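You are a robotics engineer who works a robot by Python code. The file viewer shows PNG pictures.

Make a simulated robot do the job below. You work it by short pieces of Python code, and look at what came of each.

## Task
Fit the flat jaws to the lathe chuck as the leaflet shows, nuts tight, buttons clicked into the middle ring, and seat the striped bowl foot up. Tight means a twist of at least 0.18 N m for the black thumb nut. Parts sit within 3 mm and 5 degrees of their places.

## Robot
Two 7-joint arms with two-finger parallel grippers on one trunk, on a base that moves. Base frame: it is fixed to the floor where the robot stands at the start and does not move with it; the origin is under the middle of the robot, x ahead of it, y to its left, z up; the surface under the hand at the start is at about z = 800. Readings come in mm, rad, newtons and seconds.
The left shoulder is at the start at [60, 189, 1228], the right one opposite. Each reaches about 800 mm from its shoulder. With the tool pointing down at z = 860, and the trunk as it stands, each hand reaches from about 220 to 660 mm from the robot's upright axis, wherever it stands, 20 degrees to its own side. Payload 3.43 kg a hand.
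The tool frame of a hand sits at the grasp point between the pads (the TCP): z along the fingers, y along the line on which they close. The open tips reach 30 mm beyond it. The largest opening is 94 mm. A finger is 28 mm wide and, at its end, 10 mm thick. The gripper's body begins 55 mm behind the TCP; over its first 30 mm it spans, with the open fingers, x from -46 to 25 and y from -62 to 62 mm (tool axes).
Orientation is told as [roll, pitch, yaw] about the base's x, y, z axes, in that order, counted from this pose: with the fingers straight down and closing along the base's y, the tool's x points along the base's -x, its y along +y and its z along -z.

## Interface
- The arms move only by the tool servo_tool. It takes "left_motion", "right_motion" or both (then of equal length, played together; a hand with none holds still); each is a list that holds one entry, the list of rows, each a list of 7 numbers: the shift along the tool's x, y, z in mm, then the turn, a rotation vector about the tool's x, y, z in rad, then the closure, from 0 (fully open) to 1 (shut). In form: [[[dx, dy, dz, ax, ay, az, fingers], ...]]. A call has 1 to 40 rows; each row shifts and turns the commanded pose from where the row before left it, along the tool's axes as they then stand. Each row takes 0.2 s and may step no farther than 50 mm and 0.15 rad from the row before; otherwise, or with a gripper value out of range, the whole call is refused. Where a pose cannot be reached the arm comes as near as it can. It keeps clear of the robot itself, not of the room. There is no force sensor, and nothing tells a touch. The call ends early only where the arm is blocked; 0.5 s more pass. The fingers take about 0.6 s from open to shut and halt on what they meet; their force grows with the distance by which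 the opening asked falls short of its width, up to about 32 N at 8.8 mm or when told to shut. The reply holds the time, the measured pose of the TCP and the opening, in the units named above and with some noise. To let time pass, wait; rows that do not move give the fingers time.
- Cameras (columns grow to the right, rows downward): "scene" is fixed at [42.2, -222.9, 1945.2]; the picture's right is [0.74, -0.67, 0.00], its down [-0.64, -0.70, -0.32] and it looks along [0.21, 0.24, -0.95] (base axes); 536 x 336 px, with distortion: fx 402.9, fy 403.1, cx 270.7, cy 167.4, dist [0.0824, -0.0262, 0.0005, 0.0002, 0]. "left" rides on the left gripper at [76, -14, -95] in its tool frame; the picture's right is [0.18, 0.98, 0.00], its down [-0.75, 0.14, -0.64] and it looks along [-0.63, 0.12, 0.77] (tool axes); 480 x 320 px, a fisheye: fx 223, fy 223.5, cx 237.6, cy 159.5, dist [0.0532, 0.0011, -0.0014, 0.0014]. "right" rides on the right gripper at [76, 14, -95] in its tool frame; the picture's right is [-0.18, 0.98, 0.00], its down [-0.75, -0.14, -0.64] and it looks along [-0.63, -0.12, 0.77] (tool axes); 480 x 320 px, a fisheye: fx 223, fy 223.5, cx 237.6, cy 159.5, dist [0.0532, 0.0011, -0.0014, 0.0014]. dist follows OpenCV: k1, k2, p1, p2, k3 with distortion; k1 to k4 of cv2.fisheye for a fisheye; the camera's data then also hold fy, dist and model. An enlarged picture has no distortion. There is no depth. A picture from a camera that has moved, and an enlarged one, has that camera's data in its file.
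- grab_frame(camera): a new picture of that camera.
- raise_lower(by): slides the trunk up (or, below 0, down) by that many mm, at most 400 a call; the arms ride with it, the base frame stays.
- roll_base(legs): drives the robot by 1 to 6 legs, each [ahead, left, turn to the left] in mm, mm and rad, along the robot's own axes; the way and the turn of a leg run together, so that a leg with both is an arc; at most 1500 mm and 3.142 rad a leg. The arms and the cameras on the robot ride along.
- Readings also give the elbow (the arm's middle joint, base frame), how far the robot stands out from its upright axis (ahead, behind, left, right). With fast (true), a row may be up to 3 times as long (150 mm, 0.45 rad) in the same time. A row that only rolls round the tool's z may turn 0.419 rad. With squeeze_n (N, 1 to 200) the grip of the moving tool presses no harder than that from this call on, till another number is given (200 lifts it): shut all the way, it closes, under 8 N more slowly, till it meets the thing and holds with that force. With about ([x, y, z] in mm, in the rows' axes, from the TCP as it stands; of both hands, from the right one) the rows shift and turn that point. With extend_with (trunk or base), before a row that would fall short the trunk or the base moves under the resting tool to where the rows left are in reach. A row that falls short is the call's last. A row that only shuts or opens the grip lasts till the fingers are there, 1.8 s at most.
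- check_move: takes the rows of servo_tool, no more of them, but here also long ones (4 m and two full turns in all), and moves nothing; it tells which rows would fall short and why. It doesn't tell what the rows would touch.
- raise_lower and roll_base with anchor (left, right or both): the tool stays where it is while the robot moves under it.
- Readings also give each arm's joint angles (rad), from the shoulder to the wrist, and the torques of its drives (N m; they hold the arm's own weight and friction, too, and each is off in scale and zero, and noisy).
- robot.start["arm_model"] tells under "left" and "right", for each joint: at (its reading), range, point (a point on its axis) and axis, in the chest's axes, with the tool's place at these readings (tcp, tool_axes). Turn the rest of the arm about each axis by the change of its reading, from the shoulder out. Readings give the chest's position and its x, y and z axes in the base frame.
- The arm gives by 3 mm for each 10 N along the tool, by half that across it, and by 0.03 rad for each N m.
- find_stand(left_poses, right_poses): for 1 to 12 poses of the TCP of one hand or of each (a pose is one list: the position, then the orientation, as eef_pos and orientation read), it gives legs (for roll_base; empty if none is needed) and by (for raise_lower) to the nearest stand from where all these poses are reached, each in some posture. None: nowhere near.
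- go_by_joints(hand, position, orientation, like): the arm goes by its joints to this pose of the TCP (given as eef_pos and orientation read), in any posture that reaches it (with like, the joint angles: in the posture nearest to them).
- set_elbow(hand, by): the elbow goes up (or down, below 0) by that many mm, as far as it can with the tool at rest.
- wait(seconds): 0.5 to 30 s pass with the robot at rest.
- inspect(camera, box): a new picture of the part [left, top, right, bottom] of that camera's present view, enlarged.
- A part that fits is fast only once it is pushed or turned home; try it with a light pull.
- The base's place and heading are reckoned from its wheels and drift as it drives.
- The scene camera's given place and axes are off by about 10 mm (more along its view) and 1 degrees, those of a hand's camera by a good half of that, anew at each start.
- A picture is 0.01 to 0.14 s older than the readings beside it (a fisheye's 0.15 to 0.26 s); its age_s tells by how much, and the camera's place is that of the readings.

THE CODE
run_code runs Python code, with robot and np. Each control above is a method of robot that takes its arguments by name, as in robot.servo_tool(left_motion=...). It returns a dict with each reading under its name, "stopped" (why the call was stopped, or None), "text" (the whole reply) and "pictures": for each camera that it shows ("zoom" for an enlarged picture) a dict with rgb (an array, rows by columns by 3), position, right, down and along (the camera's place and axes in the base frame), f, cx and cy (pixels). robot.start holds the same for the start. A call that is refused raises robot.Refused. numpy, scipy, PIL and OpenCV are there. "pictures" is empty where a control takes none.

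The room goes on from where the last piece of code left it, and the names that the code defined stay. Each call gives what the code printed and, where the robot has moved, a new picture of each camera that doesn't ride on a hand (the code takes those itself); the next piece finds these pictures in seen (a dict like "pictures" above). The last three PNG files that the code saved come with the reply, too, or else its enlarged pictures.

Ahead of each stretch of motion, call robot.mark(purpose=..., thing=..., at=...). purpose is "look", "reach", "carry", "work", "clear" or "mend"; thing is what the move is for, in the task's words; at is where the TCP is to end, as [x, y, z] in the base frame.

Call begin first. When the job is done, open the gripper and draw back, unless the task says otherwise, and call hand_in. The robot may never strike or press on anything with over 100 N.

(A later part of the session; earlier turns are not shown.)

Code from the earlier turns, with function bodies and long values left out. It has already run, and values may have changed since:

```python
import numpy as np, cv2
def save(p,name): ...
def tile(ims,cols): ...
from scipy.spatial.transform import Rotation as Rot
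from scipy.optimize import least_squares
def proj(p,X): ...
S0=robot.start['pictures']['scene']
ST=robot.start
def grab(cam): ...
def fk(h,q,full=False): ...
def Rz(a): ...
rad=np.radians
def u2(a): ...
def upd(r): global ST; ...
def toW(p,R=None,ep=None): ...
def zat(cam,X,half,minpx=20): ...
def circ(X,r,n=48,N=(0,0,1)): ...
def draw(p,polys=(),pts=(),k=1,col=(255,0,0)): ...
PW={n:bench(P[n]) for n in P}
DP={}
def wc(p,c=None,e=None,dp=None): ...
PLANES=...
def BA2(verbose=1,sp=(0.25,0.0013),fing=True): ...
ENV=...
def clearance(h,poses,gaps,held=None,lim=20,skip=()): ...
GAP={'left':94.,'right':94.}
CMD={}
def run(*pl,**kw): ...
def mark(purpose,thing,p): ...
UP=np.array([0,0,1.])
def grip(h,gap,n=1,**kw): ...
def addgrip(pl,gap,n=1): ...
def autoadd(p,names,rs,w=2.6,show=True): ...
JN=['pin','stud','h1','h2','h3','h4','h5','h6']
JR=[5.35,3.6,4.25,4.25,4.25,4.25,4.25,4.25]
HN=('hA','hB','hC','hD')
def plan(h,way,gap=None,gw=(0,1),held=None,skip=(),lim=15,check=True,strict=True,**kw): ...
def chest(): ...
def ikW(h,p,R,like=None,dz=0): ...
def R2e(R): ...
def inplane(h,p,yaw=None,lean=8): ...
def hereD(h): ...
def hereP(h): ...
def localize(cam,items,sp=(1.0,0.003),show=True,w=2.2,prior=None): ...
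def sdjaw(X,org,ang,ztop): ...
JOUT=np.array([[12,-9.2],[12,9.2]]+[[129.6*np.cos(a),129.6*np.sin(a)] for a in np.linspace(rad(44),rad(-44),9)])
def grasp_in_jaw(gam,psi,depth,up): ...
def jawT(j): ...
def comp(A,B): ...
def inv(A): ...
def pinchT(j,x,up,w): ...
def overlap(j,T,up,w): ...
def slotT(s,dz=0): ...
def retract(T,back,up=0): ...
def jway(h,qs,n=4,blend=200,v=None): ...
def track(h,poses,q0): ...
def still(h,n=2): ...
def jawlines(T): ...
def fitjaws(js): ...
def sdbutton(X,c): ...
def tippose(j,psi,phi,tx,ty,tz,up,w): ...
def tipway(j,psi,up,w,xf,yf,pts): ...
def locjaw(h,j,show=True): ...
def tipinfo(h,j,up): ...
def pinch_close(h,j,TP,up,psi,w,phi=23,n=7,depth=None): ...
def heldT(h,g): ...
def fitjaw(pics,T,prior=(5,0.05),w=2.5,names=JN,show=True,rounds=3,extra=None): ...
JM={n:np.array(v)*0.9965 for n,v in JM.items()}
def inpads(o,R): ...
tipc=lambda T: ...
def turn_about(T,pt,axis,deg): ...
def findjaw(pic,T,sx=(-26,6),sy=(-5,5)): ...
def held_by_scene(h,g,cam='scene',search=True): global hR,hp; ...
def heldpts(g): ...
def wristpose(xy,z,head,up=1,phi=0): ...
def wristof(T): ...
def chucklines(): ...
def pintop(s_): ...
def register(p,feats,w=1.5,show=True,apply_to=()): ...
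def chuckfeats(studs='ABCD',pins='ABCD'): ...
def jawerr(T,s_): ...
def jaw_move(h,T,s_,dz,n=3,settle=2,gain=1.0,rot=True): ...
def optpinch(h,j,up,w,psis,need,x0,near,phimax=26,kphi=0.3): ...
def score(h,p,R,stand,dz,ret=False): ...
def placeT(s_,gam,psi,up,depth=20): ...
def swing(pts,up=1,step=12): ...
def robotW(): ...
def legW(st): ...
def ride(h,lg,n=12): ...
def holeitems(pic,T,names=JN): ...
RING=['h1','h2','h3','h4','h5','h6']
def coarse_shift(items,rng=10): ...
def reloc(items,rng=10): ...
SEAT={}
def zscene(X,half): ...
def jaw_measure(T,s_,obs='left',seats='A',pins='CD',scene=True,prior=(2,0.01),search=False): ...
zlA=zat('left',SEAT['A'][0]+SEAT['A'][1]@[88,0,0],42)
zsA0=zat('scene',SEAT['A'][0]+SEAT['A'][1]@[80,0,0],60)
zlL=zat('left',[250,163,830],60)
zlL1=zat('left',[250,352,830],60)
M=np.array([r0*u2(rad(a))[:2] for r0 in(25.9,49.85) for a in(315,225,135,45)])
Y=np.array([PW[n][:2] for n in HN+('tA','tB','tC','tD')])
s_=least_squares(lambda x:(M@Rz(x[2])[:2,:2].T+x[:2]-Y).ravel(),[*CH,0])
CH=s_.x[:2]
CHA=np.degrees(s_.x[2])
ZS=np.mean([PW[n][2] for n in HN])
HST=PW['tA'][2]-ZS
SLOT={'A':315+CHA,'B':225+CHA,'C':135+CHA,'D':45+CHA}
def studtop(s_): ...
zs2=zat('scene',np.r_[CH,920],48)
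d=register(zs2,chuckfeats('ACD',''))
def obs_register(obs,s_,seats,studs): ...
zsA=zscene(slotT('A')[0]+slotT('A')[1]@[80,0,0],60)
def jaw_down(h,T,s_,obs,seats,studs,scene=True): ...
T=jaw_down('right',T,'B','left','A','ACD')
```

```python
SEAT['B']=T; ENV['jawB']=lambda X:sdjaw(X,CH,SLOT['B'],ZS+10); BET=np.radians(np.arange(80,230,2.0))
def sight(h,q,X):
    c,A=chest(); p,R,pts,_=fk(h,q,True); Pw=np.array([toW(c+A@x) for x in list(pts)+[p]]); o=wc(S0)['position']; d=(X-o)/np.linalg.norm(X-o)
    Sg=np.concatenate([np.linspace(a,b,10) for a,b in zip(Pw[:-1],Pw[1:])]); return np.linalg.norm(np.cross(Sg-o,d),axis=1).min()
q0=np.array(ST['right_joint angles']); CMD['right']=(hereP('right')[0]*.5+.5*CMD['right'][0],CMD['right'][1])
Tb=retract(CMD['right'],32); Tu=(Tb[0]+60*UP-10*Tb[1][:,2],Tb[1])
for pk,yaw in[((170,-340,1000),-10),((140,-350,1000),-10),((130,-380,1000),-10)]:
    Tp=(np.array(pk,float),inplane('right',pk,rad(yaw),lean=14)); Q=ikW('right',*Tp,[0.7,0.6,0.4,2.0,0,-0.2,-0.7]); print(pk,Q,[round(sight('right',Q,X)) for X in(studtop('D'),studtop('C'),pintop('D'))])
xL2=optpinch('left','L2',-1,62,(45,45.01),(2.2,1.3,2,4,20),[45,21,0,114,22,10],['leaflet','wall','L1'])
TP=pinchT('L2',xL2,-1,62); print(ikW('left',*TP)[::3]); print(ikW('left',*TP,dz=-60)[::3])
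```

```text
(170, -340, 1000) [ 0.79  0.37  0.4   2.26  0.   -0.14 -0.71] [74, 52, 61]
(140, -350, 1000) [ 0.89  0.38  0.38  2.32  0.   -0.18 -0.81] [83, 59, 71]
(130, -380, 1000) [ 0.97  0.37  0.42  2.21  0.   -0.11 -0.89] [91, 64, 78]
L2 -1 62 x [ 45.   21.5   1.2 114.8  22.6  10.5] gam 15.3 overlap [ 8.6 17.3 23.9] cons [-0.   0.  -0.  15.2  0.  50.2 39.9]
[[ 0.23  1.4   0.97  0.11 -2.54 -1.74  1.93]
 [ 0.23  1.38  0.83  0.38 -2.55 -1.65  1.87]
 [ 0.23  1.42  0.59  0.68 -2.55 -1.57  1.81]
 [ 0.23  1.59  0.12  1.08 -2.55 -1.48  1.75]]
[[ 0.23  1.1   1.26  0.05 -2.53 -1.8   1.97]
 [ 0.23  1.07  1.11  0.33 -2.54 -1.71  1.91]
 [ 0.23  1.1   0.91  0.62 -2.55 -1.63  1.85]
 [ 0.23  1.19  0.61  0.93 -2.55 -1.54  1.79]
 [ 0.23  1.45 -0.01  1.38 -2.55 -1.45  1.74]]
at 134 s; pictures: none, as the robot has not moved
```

```python
pk=np.array([95,-400,990.]); Tp=(pk,inplane('right',pk,rad(-20),lean=20))
qa=ikW('right',*Tu,q0); qb=ikW('right',*Tp,[1.1,0.6,0.3,2.1,0,-0.4,-0.9]); print(qa,qb,sight('right',qb,studtop('C')))
way=[(*Tb,12,70),(*Tu,25,120)]+jway('right',[qa,qb],6)+[(*Tp,0)]
for w_ in way: print(w_[0],np.degrees(R2e(w_[1])))
prR=plan('right',way,gap=40,gw=(2,6),lim=30,w=0.72,strict=False)
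print(track('right',prR['poses'],q0)[::4])
CMD['left']=hereD('left'); ql=np.array(ST['left_joint angles'])
wa,wb=tipway('L2',45,-1,62,114.8,22.6,[(131,19,24),(122,14,22.5)]); pre=tipway('L2',45,-1,62,114.8,22.6,[(134,36,24)])[0]; hi=(pre[0]+45*UP,pre[1])
for T_ in(pre,wa,wb,TP): print(clearance('left',[T_],62,lim=22))
qh=ikW('left',*hi,[0.23,1.3,0.4,0.9,-2.55,-1.5,1.8]); print(ql,qh)
qm=np.array([-0.3,0.45,0.45,2.05,-0.25,-0.45,0.6]); qm2=np.array([0.15,0.8,0.45,1.6,-1.5,-0.95,1.3])
wayL=jway('left',[ql,qm,qm2,qh],3)+[(*hi,25),(*pre,0,70)]
for w_ in wayL: print(w_[0],np.degrees(R2e(w_[1])))
prL=plan('left',wayL,gap=62,gw=(1,6),lim=30,w=0.72,strict=False)
print(track('left',prL['poses'],ql)[::3])
```

```text
[ 1.29  0.98  0.98  1.05 -2.53 -1.7   1.65] [ 1.1   0.51  0.28  2.36  0.   -0.35 -0.84] 79.56921684268583
[ 125.97 -238.75  903.71] [ 90.86   0.22 -23.66]
[ 121.95 -247.91  963.56] [ 90.86   0.22 -23.66]
[ 199.33 -296.86  965.05] [ 80.3  -24.52 -43.  ]
[ 243.2  -362.88  968.34] [ 62.76 -45.05 -50.44]
[ 244.79 -423.95  971.19] [ 29.48 -55.   -37.84]
[ 208.75 -457.89  973.94] [ -3.34 -47.57 -20.62]
[ 151.57 -450.24  979.12] [-16.06 -30.57 -16.9 ]
[  95. -400.  990.] [-15.15 -13.22 -18.24]
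right 25 rows; clearance {('finger', 'chuck'): (21.2, 0), ('finger', 'jawB'): (7.4, 0)}
[[ 1.23  1.22  0.9   0.99 -2.48 -1.61  1.6 ]
 [ 1.28  1.04  0.87  1.13 -2.51 -1.66  1.61]
 [ 1.26  0.93  0.79  1.32 -2.15 -1.46  1.26]
 [ 1.23  0.8   0.77  1.47 -1.71 -1.24  0.85]
 [ 1.19  0.63  0.75  1.66 -1.22 -0.94  0.38]
 [ 1.14  0.42  0.72  1.9  -0.63 -0.56 -0.21]
 [ 1.1   0.24  0.69  2.11  0.   -0.25 -0.84]]
{('finger', 'L2'): (6.8, 0)}
{('finger', 'table'): (11.3, 0), ('finger', 'battL'): (18.2, 0), ('finger', 'L2'): (1.4, 0), ('body', 'leaflet'): (21.2, 0)}
{('finger', 'table'): (6.1, 0), ('finger', 'battL'): (9.2, 0), ('finger', 'L2'): (1.3, 0), ('body', 'leaflet'): (20.2, 0)}
{('finger', 'table'): (2.2, 0), ('finger', 'battL'): (2.0, 0), ('finger', 'L2'): (1.8, 0), ('body', 'table'): (21.2, 0), ('body', 'leaflet'): (20.0, 0)}
[-0.57  0.28  0.59  2.08 -0.    0.19  0.31] [ 0.26  1.23  0.43  1.03 -2.59 -1.53  1.82]
[284.03  96.21 992.54] [ -3.92 -11.59 -14.09]
[ 339.77   91.31 1001.61] [-10.53 -22.14  -6.63]
[ 390.71   91.37 1018.44] [-20.13 -31.12   2.56]
[ 440.28   90.79 1017.49] [-31.72 -35.31   3.33]
[ 460.79  102.49 1010.86] [-43.03 -34.66   2.16]
[451.51 131.39 995.56] [-51.64 -29.24  -2.48]
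[419.09 131.61 975.41] [-58.46 -23.67 -15.37]
[372.77 160.5  948.63] [-62.8  -13.97 -30.13]
[325.6  216.48 921.58] [-66.     0.   -45.28]
[325.6  216.48 876.58] [-66.     0.   -45.28]
left 22 rows; clearance {('finger', 'leaflet'): (6.5, 9), ('body', 'leaflet'): (24.3, 12), ('finger', 'L2'): (6.8, 21), ('finger', 'battL'): (25.1, 21), ('finger', 'table'): (28.3, 21)}
left hand would fall short: row 12, 13, 14, 15, 16, 17, 18, 19, 21 (row 12: joint 6 at its end (1 is at the shoulder); short by 15.0 mm and 0.122 rad; another posture of the arm reaches the last pose; with extend_with the robot looks for a place from which the rows are in reach)
[[-0.56  0.24  0.66  2.04 -0.01  0.18  0.31]
 [-0.42  0.24  0.71  1.94 -0.24 -0.1   0.56]
 [-0.22  0.4   0.62  1.87 -0.52 -0.5   0.77]
 [ 0.08  0.71  0.5   1.65 -1.31 -0.86  1.2 ]
 [ 0.19  0.84  0.63  1.28 -1.88 -1.14  1.52]
 [ 0.23  1.1   0.46  1.16 -2.3  -1.38  1.7 ]
 [ 0.26  1.33  0.26  1.14 -2.57 -1.5   1.8 ]
 [ 0.26  1.48  0.19  1.05 -2.59 -1.5   1.81]]
at 134 s; pictures: scene
```

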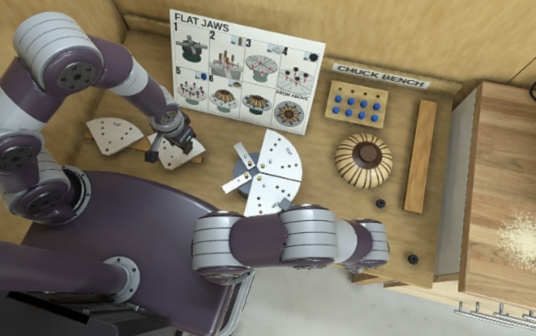

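```python
qm=np.array([-0.2,0.28,0.5,2.3,0.0,-0.42,0.55]); qm2=np.array([0.25,0.55,0.45,1.95,-1.5,-0.9,1.3])
wayL=jway('left',[ql*[1,1,1,1,0,1,1],qm,qm2,qh],3)+[(*hi,25),(*pre,0,70)]
for w_ in wayL: print(w_[0],np.degrees(R2e(w_[1])))
prL=plan('left',wayL,gap=62,gw=(1,6),lim=40,w=0.72,strict=False)
print(track('left',prL['poses'],ql)[::3])
```

```text
[261.04 123.04 995.53] [-3.42 -8.52 -8.38]
[ 294.25  147.47 1004.69] [ -8.47 -16.39   4.27]
[ 323.17  178.45 1019.28] [-15.22 -23.32  17.89]
[ 377.79  165.46 1028.45] [-27.68 -28.05  15.16]
[ 400.2   159.15 1036.53] [-39.93 -28.02  10.79]
[ 387.59  170.24 1037.83] [-49.26 -23.06   2.89]
[ 388.5   155.59 1010.69] [-57.95 -20.   -11.17]
[362.15 170.92 969.31] [-63.06 -12.49 -27.87]
[325.6  216.48 921.58] [-66.     0.   -45.28]
[325.6  216.48 876.58] [-66.     0.   -45.28]
left 23 rows; clearance {('finger', 'L2'): (6.8, 22), ('finger', 'battL'): (25.1, 22), ('body', 'leaflet'): (27.9, 22), ('finger', 'table'): (28.3, 22)}
[[-0.55  0.3   0.55  2.11 -0.01  0.15  0.32]
 [-0.38  0.16  0.71  2.09  0.01 -0.07  0.42]
 [-0.14  0.09  0.81  2.07 -0.26 -0.38  0.71]
 [ 0.11  0.31  0.71  1.91 -1.1  -0.71  1.15]
 [ 0.26  0.48  0.79  1.56 -1.76 -1.02  1.49]
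 [ 0.26  0.8   0.75  1.17 -2.18 -1.31  1.68]
 [ 0.26  1.12  0.63  0.91 -2.54 -1.53  1.83]
 [ 0.26  1.31  0.53  0.81 -2.59 -1.56  1.84]]
at 134 s; pictures: scene
```

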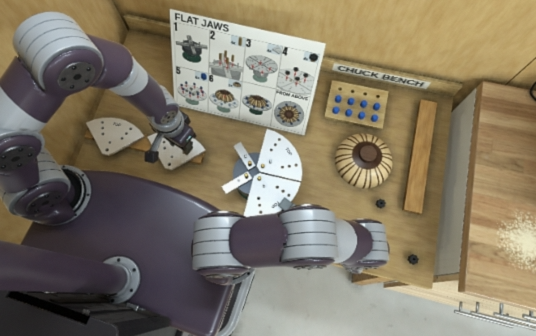

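```python
import inspect as _insp, types
names=[k for k,v in globals().items() if isinstance(v,types.FunctionType) and v.__module__ in (None,'__main__',globals().get('__name__'))]
print(CMD.keys(),GAP); 
for n in ['TP','wa','wb','pre']: print(n,globals()[n][0] if n in globals() else None)
print(prR['end'][0],prL['end'][0],len(prR['rows']),len(prL['rows']),prR['gap'],prL['gap'])
print(np.array([p for p,R in prL['poses']]).round(0))
print(np.array([p for p,R in prR['poses']]).round(0))
```

```text
dict_keys(['right', 'left']) {'left': 34, 'right': 26}
TP [307.04 199.05 850.4 ]
wa [322.58 213.49 859.58]
wb [314.29 205.28 854.18]
pre [325.6  216.48 876.58]
[  95. -400.  990.] [325.6  216.48 876.58] 25 23 40.0 62.0
[[ 230.  107.  992.]
 [ 242.  113.  993.]
 [ 260.  124.  996.]
 [ 279.  136. 1000.]
 [ 297.  151. 1006.]
 [ 314.  167. 1014.]
 [ 343.  174. 1023.]
 [ 372.  167. 1028.]
 [ 389.  162. 1032.]
 [ 396.  161. 1036.]
 [ 393.  166. 1037.]
 [ 389.  167. 1034.]
 [ 388.  163. 1023.]
 [ 386.  159. 1011.]
 [ 379.  161.  995.]
 [ 368.  168.  978.]
 [ 355.  180.  961.]
 [ 342.  196.  943.]
 [ 331.  209.  928.]
 [ 327.  215.  913.]
 [ 326.  216.  899.]
 [ 326.  216.  886.]
 [ 326.  216.  877.]]
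[[ 135. -217.  904.]
 [ 130. -230.  904.]
 [ 125. -240.  913.]
 [ 124. -244.  936.]
 [ 126. -250.  957.]
 [ 140. -259.  964.]
 [ 158. -270.  964.]
 [ 175. -282.  965.]
 [ 192. -295.  965.]
 [ 206. -310.  966.]
 [ 219. -327.  967.]
 [ 230. -344.  967.]
 [ 238. -362.  968.]
 [ 243. -381.  969.]
 [ 244. -399.  970.]
 [ 242. -416.  971.]
 [ 235. -431.  972.]
 [ 224. -444.  973.]
 [ 209. -452.  974.]
 [ 189. -455.  976.]
 [ 166. -451.  978.]
 [ 141. -439.  981.]
 [ 116. -419.  986.]
 [ 101. -405.  989.]
 [  95. -400.  990.]]
at 134 s; pictures: none, as the robot has not moved
```

```python
mark('clear','flat jaw',prR['end'][0]); run(prR)
mark('reach','flat jaw',TP[0]); addgrip(prL,62,3); run(prL)
z=locjaw('left','L2'); tipinfo('left','L2',-1)
save(tile([draw(z,jawlines(jawT('L2'))),grab('left')['rgb']],2),'a.png')
```

```text
t 139.1 right at [  92.74 -397.49  989.67] err [-2.26  2.51 -0.33] [-0.2  -0.26  0.11] gap 40.1 q [ 1.11 -0.24  1.36  1.68 -0.93 -0.01  0.07] tq [ 0.33 -6.34 -8.73 -3.55 -0.02 -0.11  0.01] cz 1233.7
t 144.4 left at [328.41 215.42 877.36] err [ 2.81 -1.06  0.77] [-0.22  0.06 -0.1 ] gap 61.7 q [ 0.26  1.5   0.17  1.05 -2.58 -1.5   1.81] tq [ -0.43 -15.53  -7.66  -2.25   0.18  -1.01   0.03] cz 1233.2
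left loc n=7 [-0.28  0.14 -0.14] [0.04 0.02 0.02] maxres 0.3 r [3.6  4.34 4.32 4.32 4.26 4.26 4.29] true-cmd [ 1.4  -0.3   0.29]
tip in jaw axes [135.31  41.35  36.47] phi 23.8 roll -0.1 {}
at 144 s; pictures: scene, a.png
```

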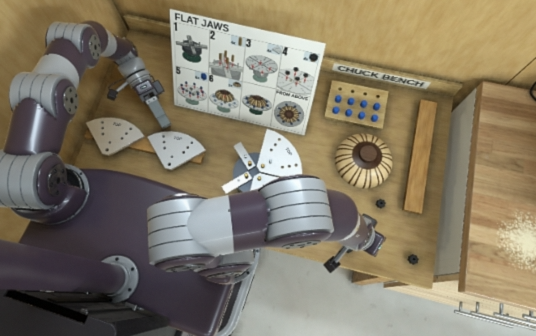

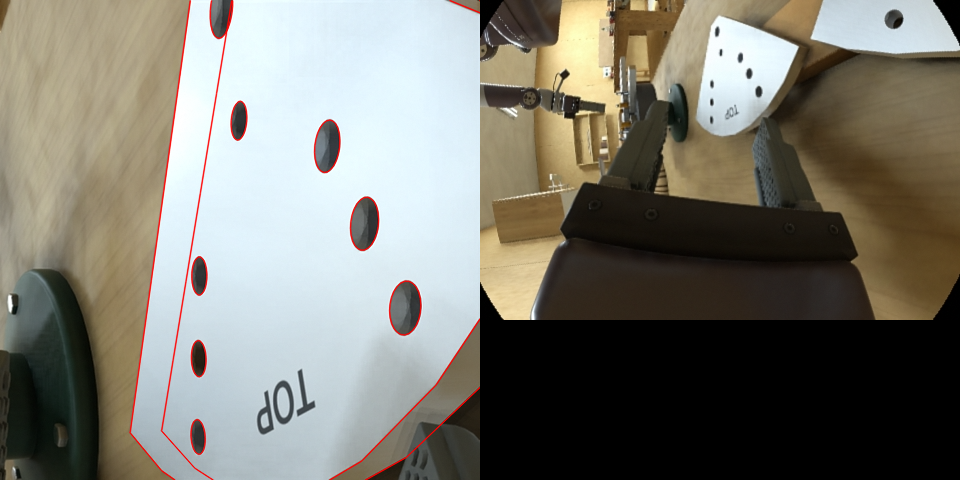

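```python
CMD['left']=hereD('left')
pl=plan('left',[(wa[0],wa[1],8,70),(wb[0],wb[1],6,50),(TP[0],TP[1],0,40)],lim=6,acc=250)
addgrip(pl,62,2); run(pl)
z=locjaw('left','L2'); tipinfo('left','L2',-1)
o,Rj=jawT('L2'); print('wanted tip',Rj.T@(TP[0]+TP[1]@[0,31,30]-o)+[0,0,30.2], overlap('L2',hereD('left'),-1,62))
save(tile([draw(z,jawlines(jawT('L2'))),zat('left',TP[0]+TP[1]@[0,0,25],45)['rgb'],zscene(TP[0],70)['rgb']],3),'a.png')
```

```text
left 5 rows; clearance {('finger', 'L2'): (-0.0, 1), ('finger', 'table'): (2.2, 4), ('finger', 'battL'): (2.0, 4)}
t 145.9 left at [306.69 200.1  849.44] err [-0.35  1.04 -0.95] [0.07 0.05 0.1 ] gap 61.6 q [ 0.23  1.58  0.19  1.02 -2.55 -1.48  1.76] tq [ -0.68 -14.27  -7.06  -2.29   0.13  -0.95   0.05] cz 1233.2
left loc n=7 [-0.41  0.32 -0.25] [ 0.02  0.02 -0.04] maxres 0.3 r [3.57 4.33 4.31 4.3  4.23 4.2  4.26] true-cmd [-0.35  1.08 -0.78]
tip in jaw axes [114.35  23.67   9.89] phi 21.6 roll -1.0 {('finger', 'table'): (1.4, 0), ('finger', 'battL'): (1.6, 0), ('finger', 'L2'): (2.4, 0)}
wanted tip [114.78  22.59  10.49] [np.float64(9.176422767553031), np.float64(17.708935837043967), np.float64(24.10022733914888)]
at 146 s; pictures: scene, a.png
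```

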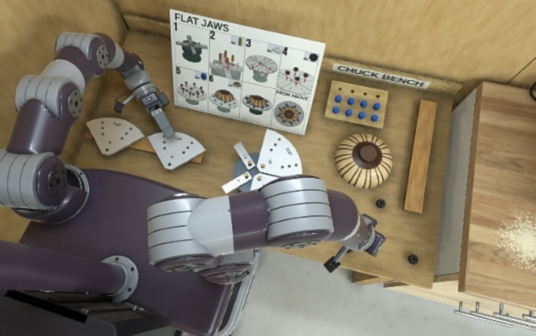

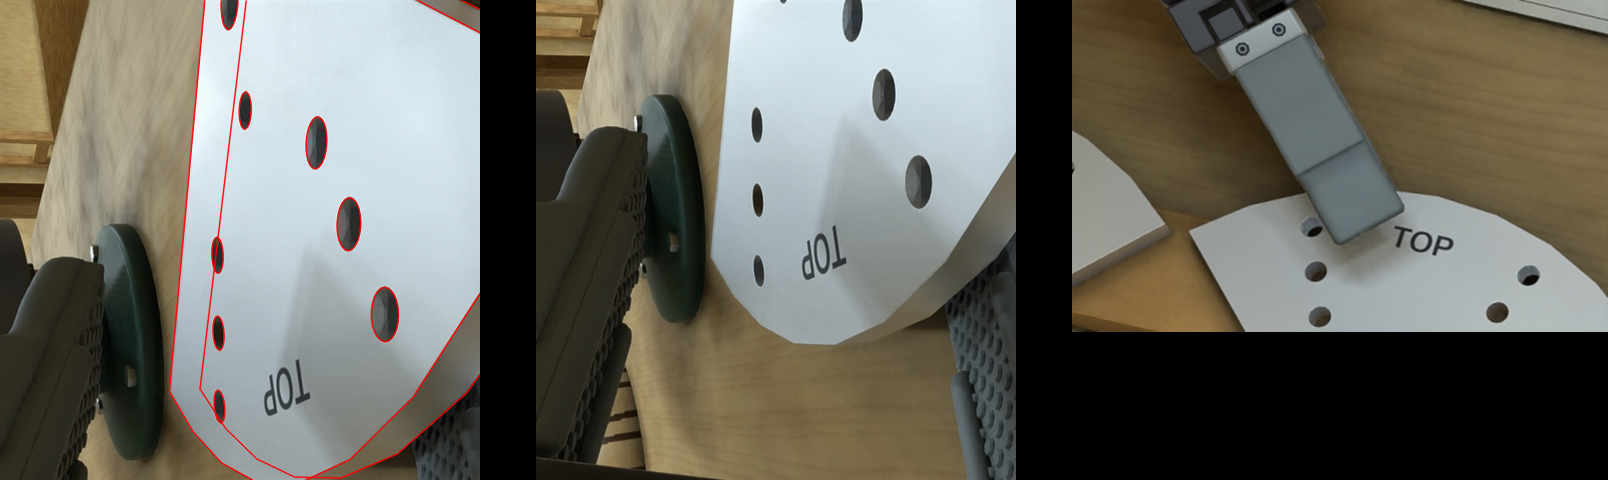

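```python
grip('left',0,1)
g0=grasp_in_jaw(15,45,16,-1)
T,gL,z=held_by_scene('left',g0)
save(tile([draw(z,jawlines(T)),draw(zat('left',T[0]+T[1]@[78,0,0],60),jawlines(T))],2),'a.png')
```

```text
t 146.7 left at [304.7  199.74 851.29] err [-2.34  0.69  0.89] [-0.8   0.8   0.13] gap 13.0 q [ 0.24  1.59  0.18  1.01 -2.55 -1.51  1.76] tq [ -0.37 -13.75  -7.66  -3.23   0.03   0.27   0.16] cz 1233.2
coarse 155.3 (np.float64(-3.0), np.float64(4.0))
jaw fit n=8 maxres px 0.29 sd [0.26 0.28 0.86 0.54 0.76 0.29]
jaw [168.04 164.88 826.11] [-3.   -8.53  7.63] tip [116.69  20.58  -5.41] axis tilt [ -0.07 -80.96  -9.04]
at 147 s; pictures: scene, a.png
```

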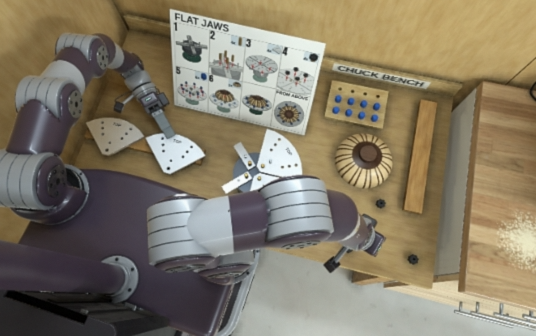

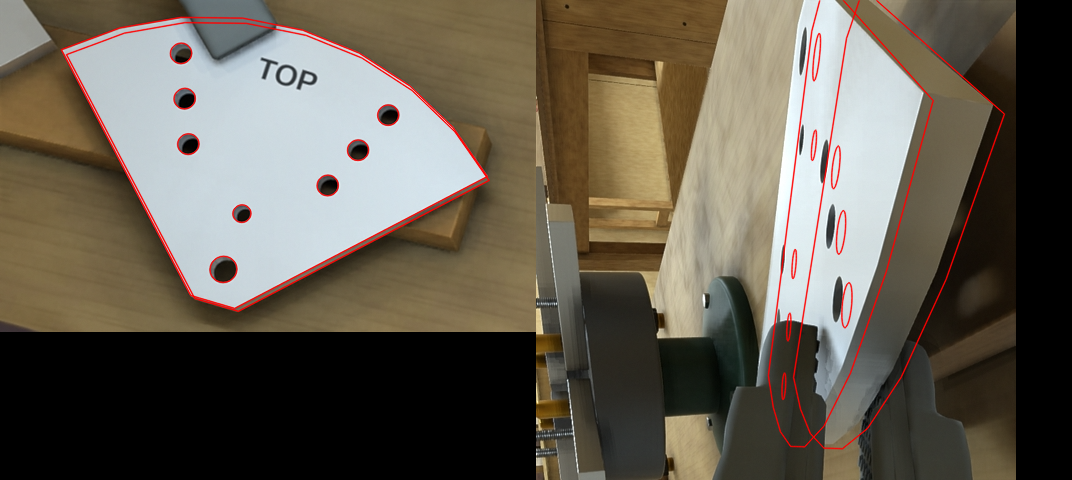

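```python
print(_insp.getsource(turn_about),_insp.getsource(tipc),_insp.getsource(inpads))
H0=CMD['left']; pt=H0[0]+H0[1]@[0,0,22]; ax=np.cross(H0[1][:,2],UP); ax/=np.linalg.norm(ax)
def lev(deg,up):
    D=Rot.from_rotvec(ax*rad(deg)).as_matrix(); return pt+D@(H0[0]-pt)+up*UP,D@H0[1]
for d,u in[(0,0),(8,2),(14,10),(21.5,30),(21.5,60)]:
    p,R=lev(d,u); print(d,u,p,np.degrees(np.arcsin(R[2])),clearance('left',[(p,R)],12,lim=25,skip=('L2',)))
gE=grasp_in_jaw(15,45,13,-1); 
PD=comp(slotT('D',32),gE); print(wristof(lev(21.5,60)),wristof(PD),PD[0])
```

```text
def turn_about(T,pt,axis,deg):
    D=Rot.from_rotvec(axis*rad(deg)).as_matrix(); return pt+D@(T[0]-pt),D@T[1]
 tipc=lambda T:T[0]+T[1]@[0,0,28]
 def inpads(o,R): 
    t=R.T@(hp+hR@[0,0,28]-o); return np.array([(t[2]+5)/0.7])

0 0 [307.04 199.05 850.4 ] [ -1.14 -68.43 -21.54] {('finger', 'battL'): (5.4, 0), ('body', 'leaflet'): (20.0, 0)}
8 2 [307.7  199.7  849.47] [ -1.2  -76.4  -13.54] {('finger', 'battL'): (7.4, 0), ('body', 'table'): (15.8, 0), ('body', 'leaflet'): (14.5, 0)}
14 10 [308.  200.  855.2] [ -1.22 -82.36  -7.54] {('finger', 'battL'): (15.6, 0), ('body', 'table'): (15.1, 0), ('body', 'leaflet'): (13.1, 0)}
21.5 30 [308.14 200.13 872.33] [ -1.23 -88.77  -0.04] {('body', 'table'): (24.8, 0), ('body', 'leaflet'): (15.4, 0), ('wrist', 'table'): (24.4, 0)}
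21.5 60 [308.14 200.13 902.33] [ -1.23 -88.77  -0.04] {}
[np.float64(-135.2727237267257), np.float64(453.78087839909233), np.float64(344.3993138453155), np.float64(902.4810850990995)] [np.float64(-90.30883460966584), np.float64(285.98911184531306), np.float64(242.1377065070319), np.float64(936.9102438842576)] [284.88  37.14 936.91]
at 147 s; pictures: none, as the robot has not moved
```

```python
pl=plan('left',[(*lev(8,2),10),(*lev(14,10),12),(*lev(21.5,34),20),(*lev(21.5,62),0)],lim=12,skip=('L2',),w=0.4,v=120,acc=300)
mark('carry','flat jaw',PD[0]); addgrip(pl,0,1); run(pl)
T,gL,z=held_by_scene('left',gE)
save(tile([draw(z,jawlines(T)),draw(zat('left',T[0]+T[1]@[78,0,0],60),jawlines(T))],2),'a.png')
```

```text
left 8 rows; clearance {('finger', 'battL'): (5.7, 0)}
t 148.6 left at [308.6  199.45 902.1 ] err [ 0.46 -0.69 -2.24] [ 0.19 -0.28 -0.01] gap 9.6 q [ 0.25  1.73  0.09  0.88 -2.47 -1.91  1.81] tq [ -0.74 -14.77  -7.68  -2.5    0.27  -2.16   0.12] cz 1233.1
coarse 108.1 (np.float64(-4.0), np.float64(3.0))
jaw fit n=8 maxres px 0.13 sd [0.25 0.26 0.75 0.29 0.38 0.11]
jaw [167.5  159.85 904.48] [-1.91 -1.24 -0.6 ] tip [119.02  22.53  -4.92] axis tilt [  0.02 -89.95   0.04]
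at 149 s; pictures: scene, a.png
```

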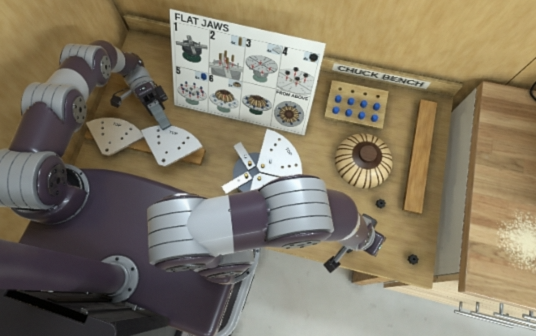

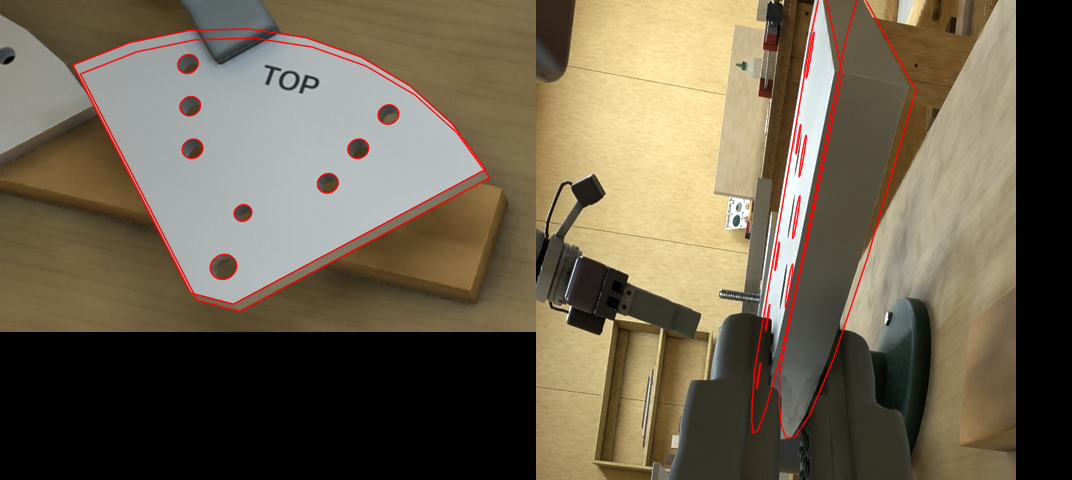

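```python
upd(robot.wait(seconds=1.5)); print(ST['left_finger_gap'])
T2,gL2,z=held_by_scene('left',gL,search=False)
ENV.pop('L2',None)
PD=comp(slotT('D',32),gL2); print(wristof(CMD['left']),wristof(PD),PD[0],np.degrees(np.arcsin(PD[1][2])))
w0=wristof(CMD['left']); w1=wristof(PD)
way=swing([w0,[(w0[0]*0.55+w1[0]*0.45),(w0[1]*0.55+w1[1]*0.45),(w0[2]*0.55+w1[2]*0.45)+12,w1[3]+14],[w1[0],w1[1],w1[2],w1[3]+12]],up=-1,step=8)
way+=[(PD[0]+10*UP,PD[1],8,60),(PD[0],PD[1],0,40)]
pl=plan('left',way,held=heldpts(gL2),lim=15,v=120,w=0.35,acc=200)
print(np.array([p for p,R in pl['poses']]).round(0)); print(track('left',pl['poses'],ST['left_joint angles'])[::3].round(2))
```

```text
9.6
jaw fit n=8 maxres px 0.12 sd [0.25 0.26 0.75 0.29 0.38 0.11]
jaw [168.18 160.64 904.77] [-1.94 -1.23 -0.43] tip [118.37  22.28  -5.03] axis tilt [ -0.1  -89.81   0.16]
[np.float64(-135.2727237267257), np.float64(453.7808783990924), np.float64(344.39931384531553), np.float64(904.4810850990995)] [np.float64(-88.65084679933348), np.float64(282.3871459811371), np.float64(242.36579011187314), np.float64(936.2406661213442)] [287.21  37.42 936.8 ] [ -0.1  -89.81   0.16]
left 17 rows; clearance {('held', 'studs'): (8.5, 16), ('held', 'pins'): (13.5, 16)}
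[[307. 197. 907.]
 [305. 190. 913.]
 [302. 178. 923.]
 [299. 163. 933.]
 [296. 149. 942.]
 [294. 135. 947.]
 [292. 121. 949.]
 [291. 108. 950.]
 [290.  94. 950.]
 [289.  81. 950.]
 [288.  69. 950.]
 [288.  61. 949.]
 [288.  54. 949.]
 [288.  48. 948.]
 [287.  42. 947.]
 [287.  38. 941.]
 [287.  37. 937.]]
[[ 0.25  1.69  0.14  0.89 -2.46 -1.9   1.81]
 [ 0.23  1.49  0.24  1.17 -2.31 -1.74  1.75]
 [ 0.19  1.35  0.32  1.4  -2.08 -1.6   1.63]
 [ 0.11  1.18  0.63  1.36 -1.8  -1.56  1.54]
 [ 0.04  1.18  0.64  1.46 -1.59 -1.57  1.43]
 [-0.02  1.23  0.61  1.52 -1.44 -1.6   1.36]]
at 150 s; pictures: scene, 552_zoom.png
```

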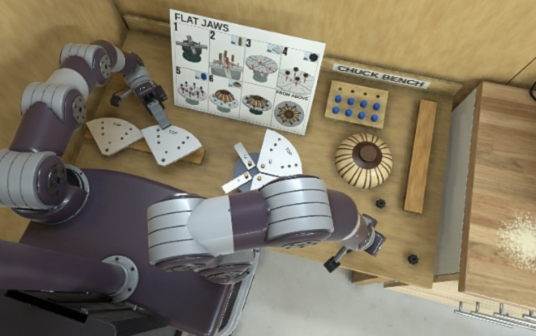

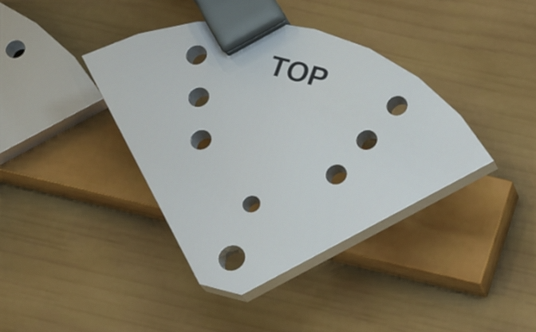

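```python
addgrip(pl,0,3); run(pl)
T=comp(hereP('left'),inv(gL2))
T=jaw_measure(T,'D',obs=None,seats='AB',pins='BC',search=True)
print(comp(inv(T),hereP('left'))[0], gL2[0])
save(tile([grab('right')['rgb'],grab('left')['rgb']],2),'b.png')
```

```text
t 154.2 left at [286.3   36.22 933.96] err [-0.92 -1.21 -2.84] [0.49 0.14 0.04] gap 9.6 q [-0.02  1.29  0.51  1.57 -1.43 -1.6   1.34] tq [ -0.28 -13.42  -5.79  -0.25  -0.56  -2.1    0.08] cz 1232.8
coarse 153.6 (np.float64(0.0), np.float64(1.0))
jaw fit n=7 maxres px 0.10 sd [0.46 0.22 1.28 0.36 0.36 0.12]
pin hole [-1.6   1.3  28.02] stud hole [-1.61  1.31 28.18] yaw,pitch,roll [ 0.04 -0.39  0.54]
[139.13  42.57  -5.15] [138.96  44.1   -5.11]
at 154 s; pictures: scene, a.png, b.png
```

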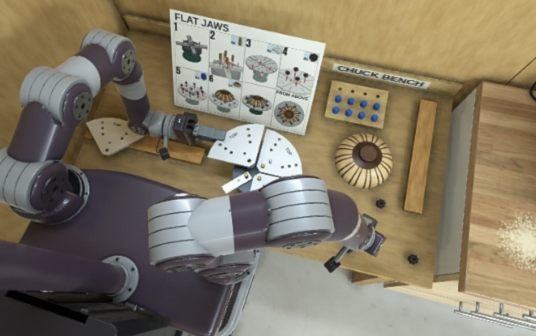

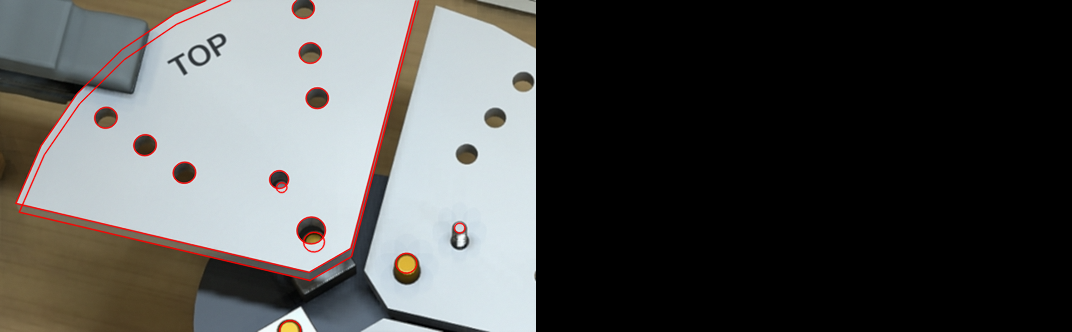

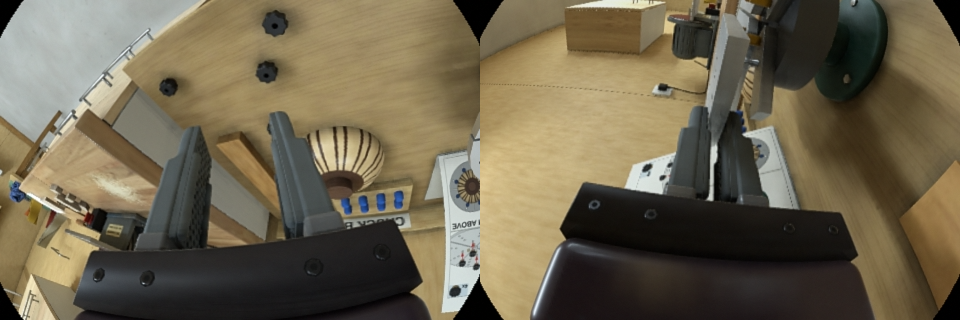

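```python
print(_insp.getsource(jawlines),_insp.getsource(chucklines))
z1=zat('left',studtop('D')+[0,0,0],30); z2=zat('left',studtop('D')+[0,0,-5],14); z3=zat('left',T[0]+T[1]@[90,0,0],70)
save(tile([draw(z,jawlines(T)+chucklines()+jawlines(SEAT['A'])) for z in(z1,z2,z3)],3),'a.png')
save(tile([z['rgb'] for z in(z1,z2,z3)],3),'b.png')
print(wc(z1)['position'])
```

```text
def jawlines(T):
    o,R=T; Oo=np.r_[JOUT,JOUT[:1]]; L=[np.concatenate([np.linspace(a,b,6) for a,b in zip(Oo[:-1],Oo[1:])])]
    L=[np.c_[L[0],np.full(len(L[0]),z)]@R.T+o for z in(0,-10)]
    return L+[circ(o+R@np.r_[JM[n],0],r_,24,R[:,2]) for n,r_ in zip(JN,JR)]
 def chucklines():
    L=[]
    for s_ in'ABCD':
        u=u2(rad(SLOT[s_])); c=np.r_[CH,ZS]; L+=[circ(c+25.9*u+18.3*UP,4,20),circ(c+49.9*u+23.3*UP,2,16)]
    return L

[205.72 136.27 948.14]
at 154 s; pictures: a.png, b.png
```

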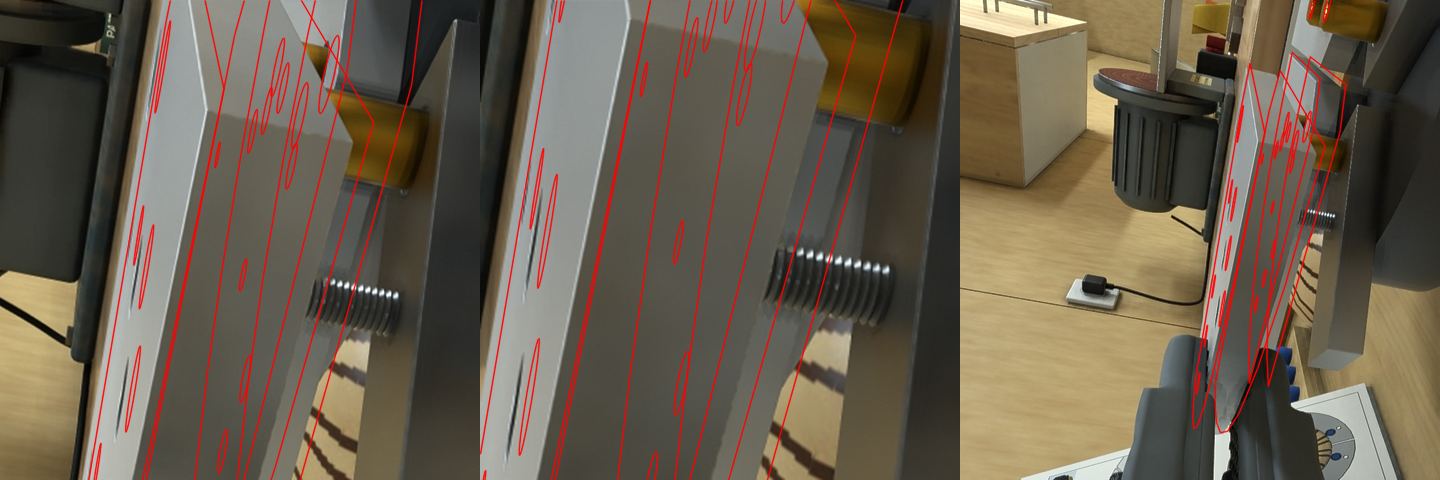

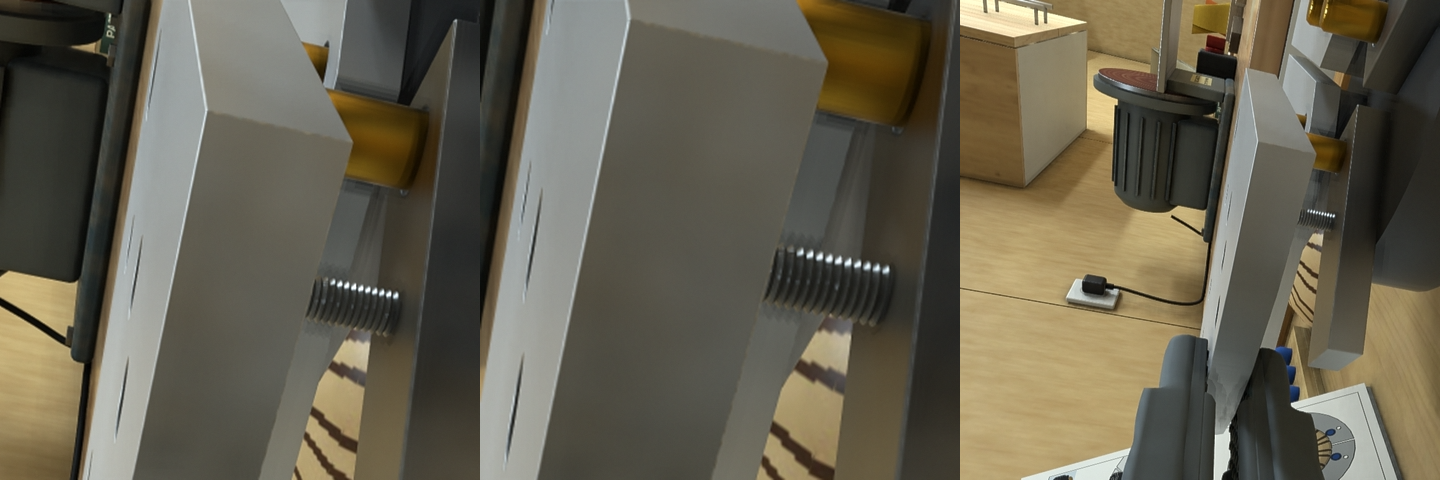

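```python
sb=studtop('D').copy(); sb[2]=ZS; pb=pintop('D').copy(); pb[2]=ZS
zs_=zat('left',sb+[0,0,6],9); zp_=zat('left',pb+[0,0,6],11)
print(JOUT.round(1))
cn=T[0]+T[1]@np.r_[JOUT[np.argmax(JOUT[:,1])],-5]
zc_=zat('left',cn,12)
L=[circ(sb,3,24),circ(sb+10*UP,3,24),circ(pb,5,24),circ(pb+10*UP,5,24)]
save(tile([draw(zs_,L),draw(zp_,L),draw(zc_,jawlines(T)[:2])],3),'a.png')
```

```text
[[ 12.   -9.2]
 [ 12.    9.2]
 [ 93.2  90. ]
 [108.7  70.6]
 [120.2  48.5]
 [127.2  24.7]
 [129.6   0. ]
 [127.2 -24.7]
 [120.2 -48.5]
 [108.7 -70.6]
 [ 93.2 -90. ]]
at 154 s; pictures: a.png
```

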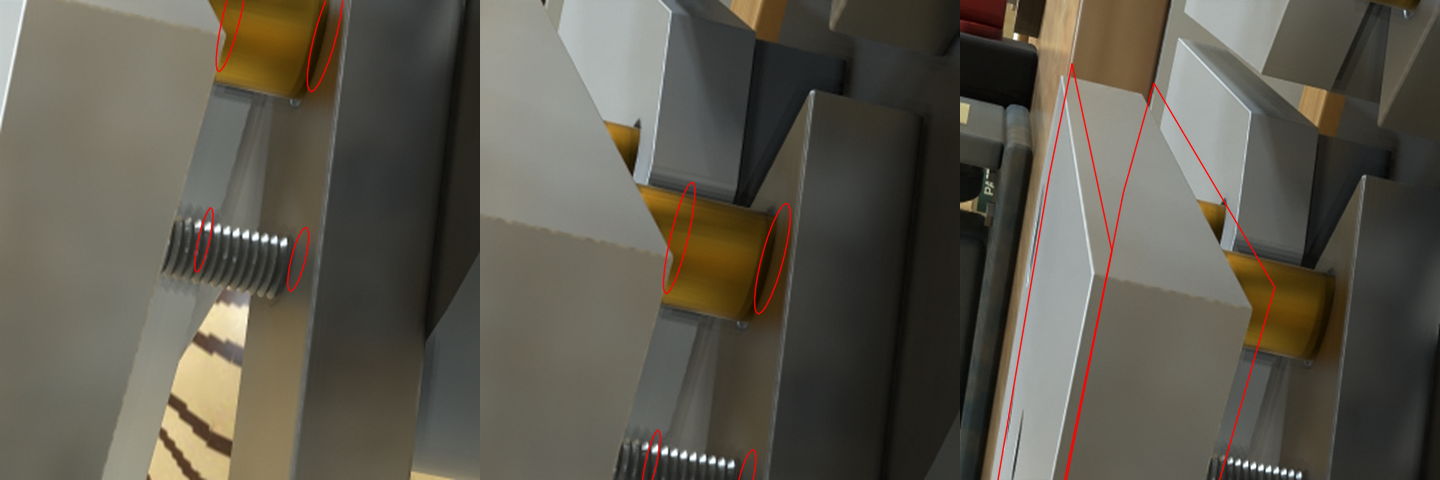

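```python
def sidefit(h,known,corners,T,zs,show=True):
    "known: (pic,X,uv); corners: (pic,jaw point,uv)"
    key=(h,known[0][0]['t']); sg=np.r_[[1.5]*3,[0.002]*3]
    def res(x): return np.concatenate([x]+[(proj(wc(p,dp=x*sg),X)[0]-uv)/2 for p,X,uv in known])
    s=least_squares(res,np.zeros(6)); DP[key]=s.x*sg; print('cam',DP[key][:3],np.degrees(DP[key][3:]),(s.fun[6:]*2).round(1))
    def extra(o,R):
        r=[]
        for p,Y,uv in corners:
            q=wc(p); X=o+R@Y; a=proj(q,X)[0]; dz=proj(q,X+UP)[0]-a; r.append((uv-a)@dz/(dz@dz)/0.3)
        return np.array(r)
    T=fitjaw([zs],T,prior=(2,0.01),w=2.,extra=extra); print('corner res',extra(*T)*0.3); return T
zs1=zscene(T[0]+T[1]@[66,0,-10],80)
T1=sidefit('left',[(zs_,sb,np.array([280,268.])),(zp_,pb,np.array([280,267.]))],[(zc_,np.array([93.2,90,0]),np.array([134,274.])),(zc_,np.array([93.2,90,-10]),np.array([291,309.])),(zc_,np.array([12,9.2,0]),np.array([102,76.]))],T,zs1)
jawerr(T1,'D')
z1=zat('left',studtop('D')+[0,0,0],30)
save(tile([draw(z1,jawlines(T1)+L),draw(zs1,jawlines(T1)+chucklines()+jawlines(SEAT['A'])[2:])],2),'a.png')
```

```text
cam [-0.56 -0.86 -1.33] [-0.02  0.01  0.01] [ 3.  -0.5 -2.8  0.4]
jaw fit n=8 maxres px 0.25 sd [0.13 0.08 0.29 0.16 0.27 0.1 ]
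corner res [-0.15  0.19 -0.03]
pin hole [-1.34  1.23 27.62] stud hole [-1.34  1.24 27.77] yaw,pitch,roll [ 0.03 -0.36  0.58]
at 154 s; pictures: a.png
```

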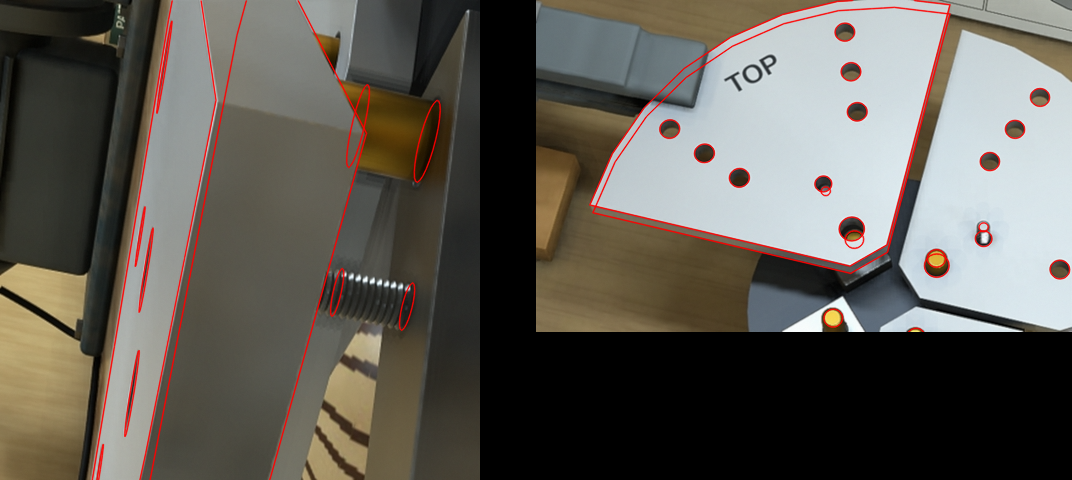

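```python
T=jaw_move('left',T1,'D',26.8,n=2,settle=2)
T=jaw_measure(T,'D',obs=None,seats='AB',pins='BC',prior=(1.5,0.01))
def sideview(h,T,s_,cy=90):
    sb=studtop(s_).copy(); sb[2]=ZS; pb=pintop(s_).copy(); pb[2]=ZS
    zs_=zat(h,sb+[0,0,6],9); zp_=zat(h,pb+[0,0,6],11); zc_=zat(h,T[0]+T[1]@[93.2,cy,-5],12)
    L=[circ(sb,3,24),circ(pb,5,24)]
    save(tile([draw(zs_,L),draw(zp_,L),draw(zc_,jawlines(T)[:2])],3),'b.png'); return zs_,zp_,zc_,sb,pb
zs_,zp_,zc_,sb,pb=sideview('left',T,'D')
```

```text
t 155.1 left at [288.22  36.28 931.98] err [-0.85 -1.26 -2.86] [0.24 0.03 0.25] gap 9.6 q [-0.02  1.31  0.5   1.55 -1.44 -1.61  1.34] tq [ -0.47 -13.5   -5.69  -0.11  -0.5   -2.12   0.07] cz 1232.8
jaw fit n=8 maxres px 0.12 sd [0.39 0.18 1.08 0.33 0.3  0.1 ]
pin hole [ 0.15  0.07 27.12] stud hole [ 0.15  0.09 27.1 ] yaw,pitch,roll [ 0.03  0.04 -0.32]
at 155 s; pictures: scene, a.png, b.png
```

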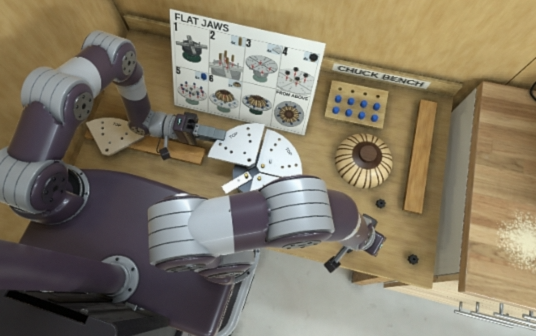

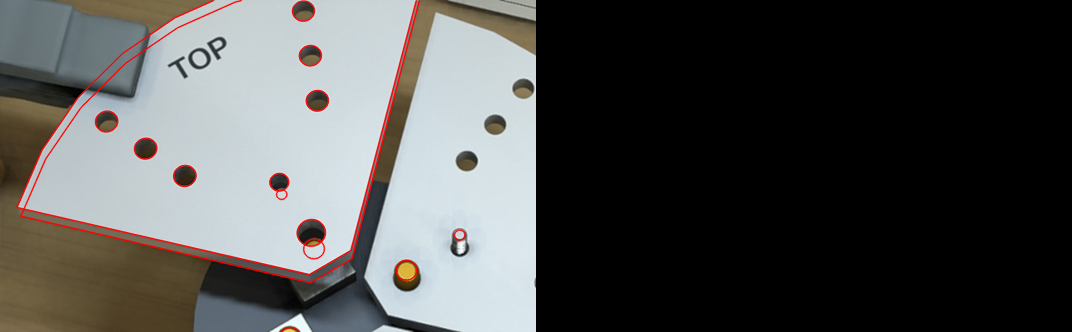

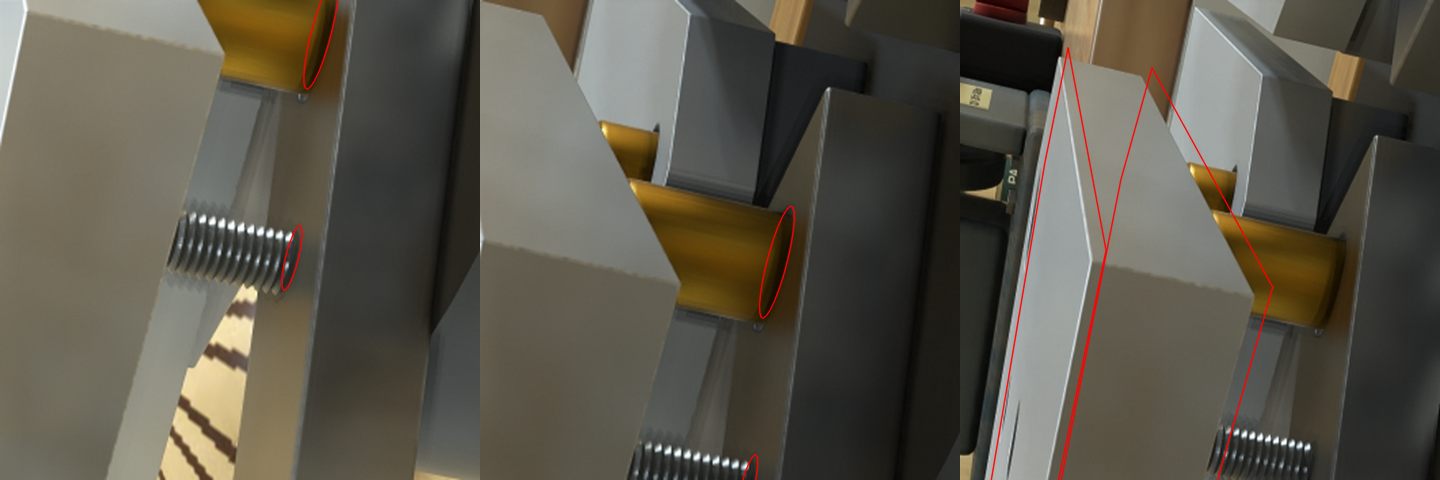

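```python
zs1=zscene(T[0]+T[1]@[66,0,-10],80)
T1=sidefit('left',[(zs_,sb,np.array([286,259.])),(zp_,pb,np.array([290,263.]))],[(zc_,np.array([93.2,90,0]),np.array([132,261.])),(zc_,np.array([93.2,90,-10]),np.array([294,294.])),(zc_,np.array([12,9.2,0]),np.array([98,57.]))],T,zs1)
jawerr(T1,'D')
```

```text
cam [-0.06 -0.2  -0.54] [0.01 0.   0.  ] [-0.3 -0.4  0.4  0.4]
jaw fit n=8 maxres px 0.24 sd [0.13 0.08 0.3  0.16 0.28 0.1 ]
corner res [-0.15  0.18 -0.03]
pin hole [-0.02  0.06 27.45] stud hole [-0.02  0.08 27.47] yaw,pitch,roll [ 0.04 -0.04 -0.44]
at 155 s; pictures: 576_zoom.png
```

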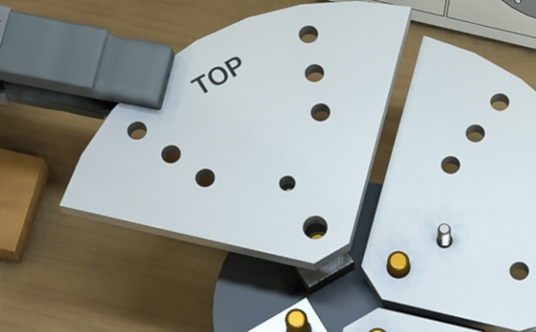

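```python
mark('carry','flat jaw',CMD['left'][0]-27.5*UP)
T=jaw_down('left',T1,'D',None,'AB','BC')
```

```text
t 156.4 left at [288.97  36.63 919.92] err [-0.16 -0.88 -1.46] [0.14 0.01 0.08] gap 9.6 q [-0.02  1.36  0.5   1.51 -1.44 -1.61  1.35] tq [ -0.49 -13.66  -5.5   -0.4   -0.51  -2.12   0.06] cz 1232.8
jaw fit n=8 maxres px 0.07 sd [0.46 0.21 1.3  0.39 0.35 0.11]
pin hole [ 0.44 -0.17 14.41] stud hole [ 0.44 -0.16 14.38] yaw,pitch,roll [ 0.01  0.07 -0.49]
t 157.5 left at [287.53  36.36 905.01] err [-1.4  -1.05 -1.39] [-0.08  0.14  0.15] gap 9.6 q [-0.02  1.42  0.48  1.45 -1.44 -1.62  1.36] tq [ -0.33 -13.41  -5.06  -0.34  -0.33  -1.59   0.02] cz 1232.9
t 158.1 left at [287.9   38.27 905.21] err [-1.02  0.86 -1.19] [ 0.05 -0.    0.15] gap 25.8 q [-0.02  1.41  0.49  1.46 -1.44 -1.61  1.35] tq [ -0.41 -12.09  -5.28  -0.55  -0.38  -1.28   0.06] cz 1232.9
jaw fit n=7 maxres px 0.21 sd [0.46 0.22 1.32 0.41 0.36 0.12]
pin hole [0.07 0.28 0.81] stud hole [0.07 0.32 0.64] yaw,pitch,roll [0.09 0.41 0.2 ]
at 158 s; pictures: scene, a.png
```

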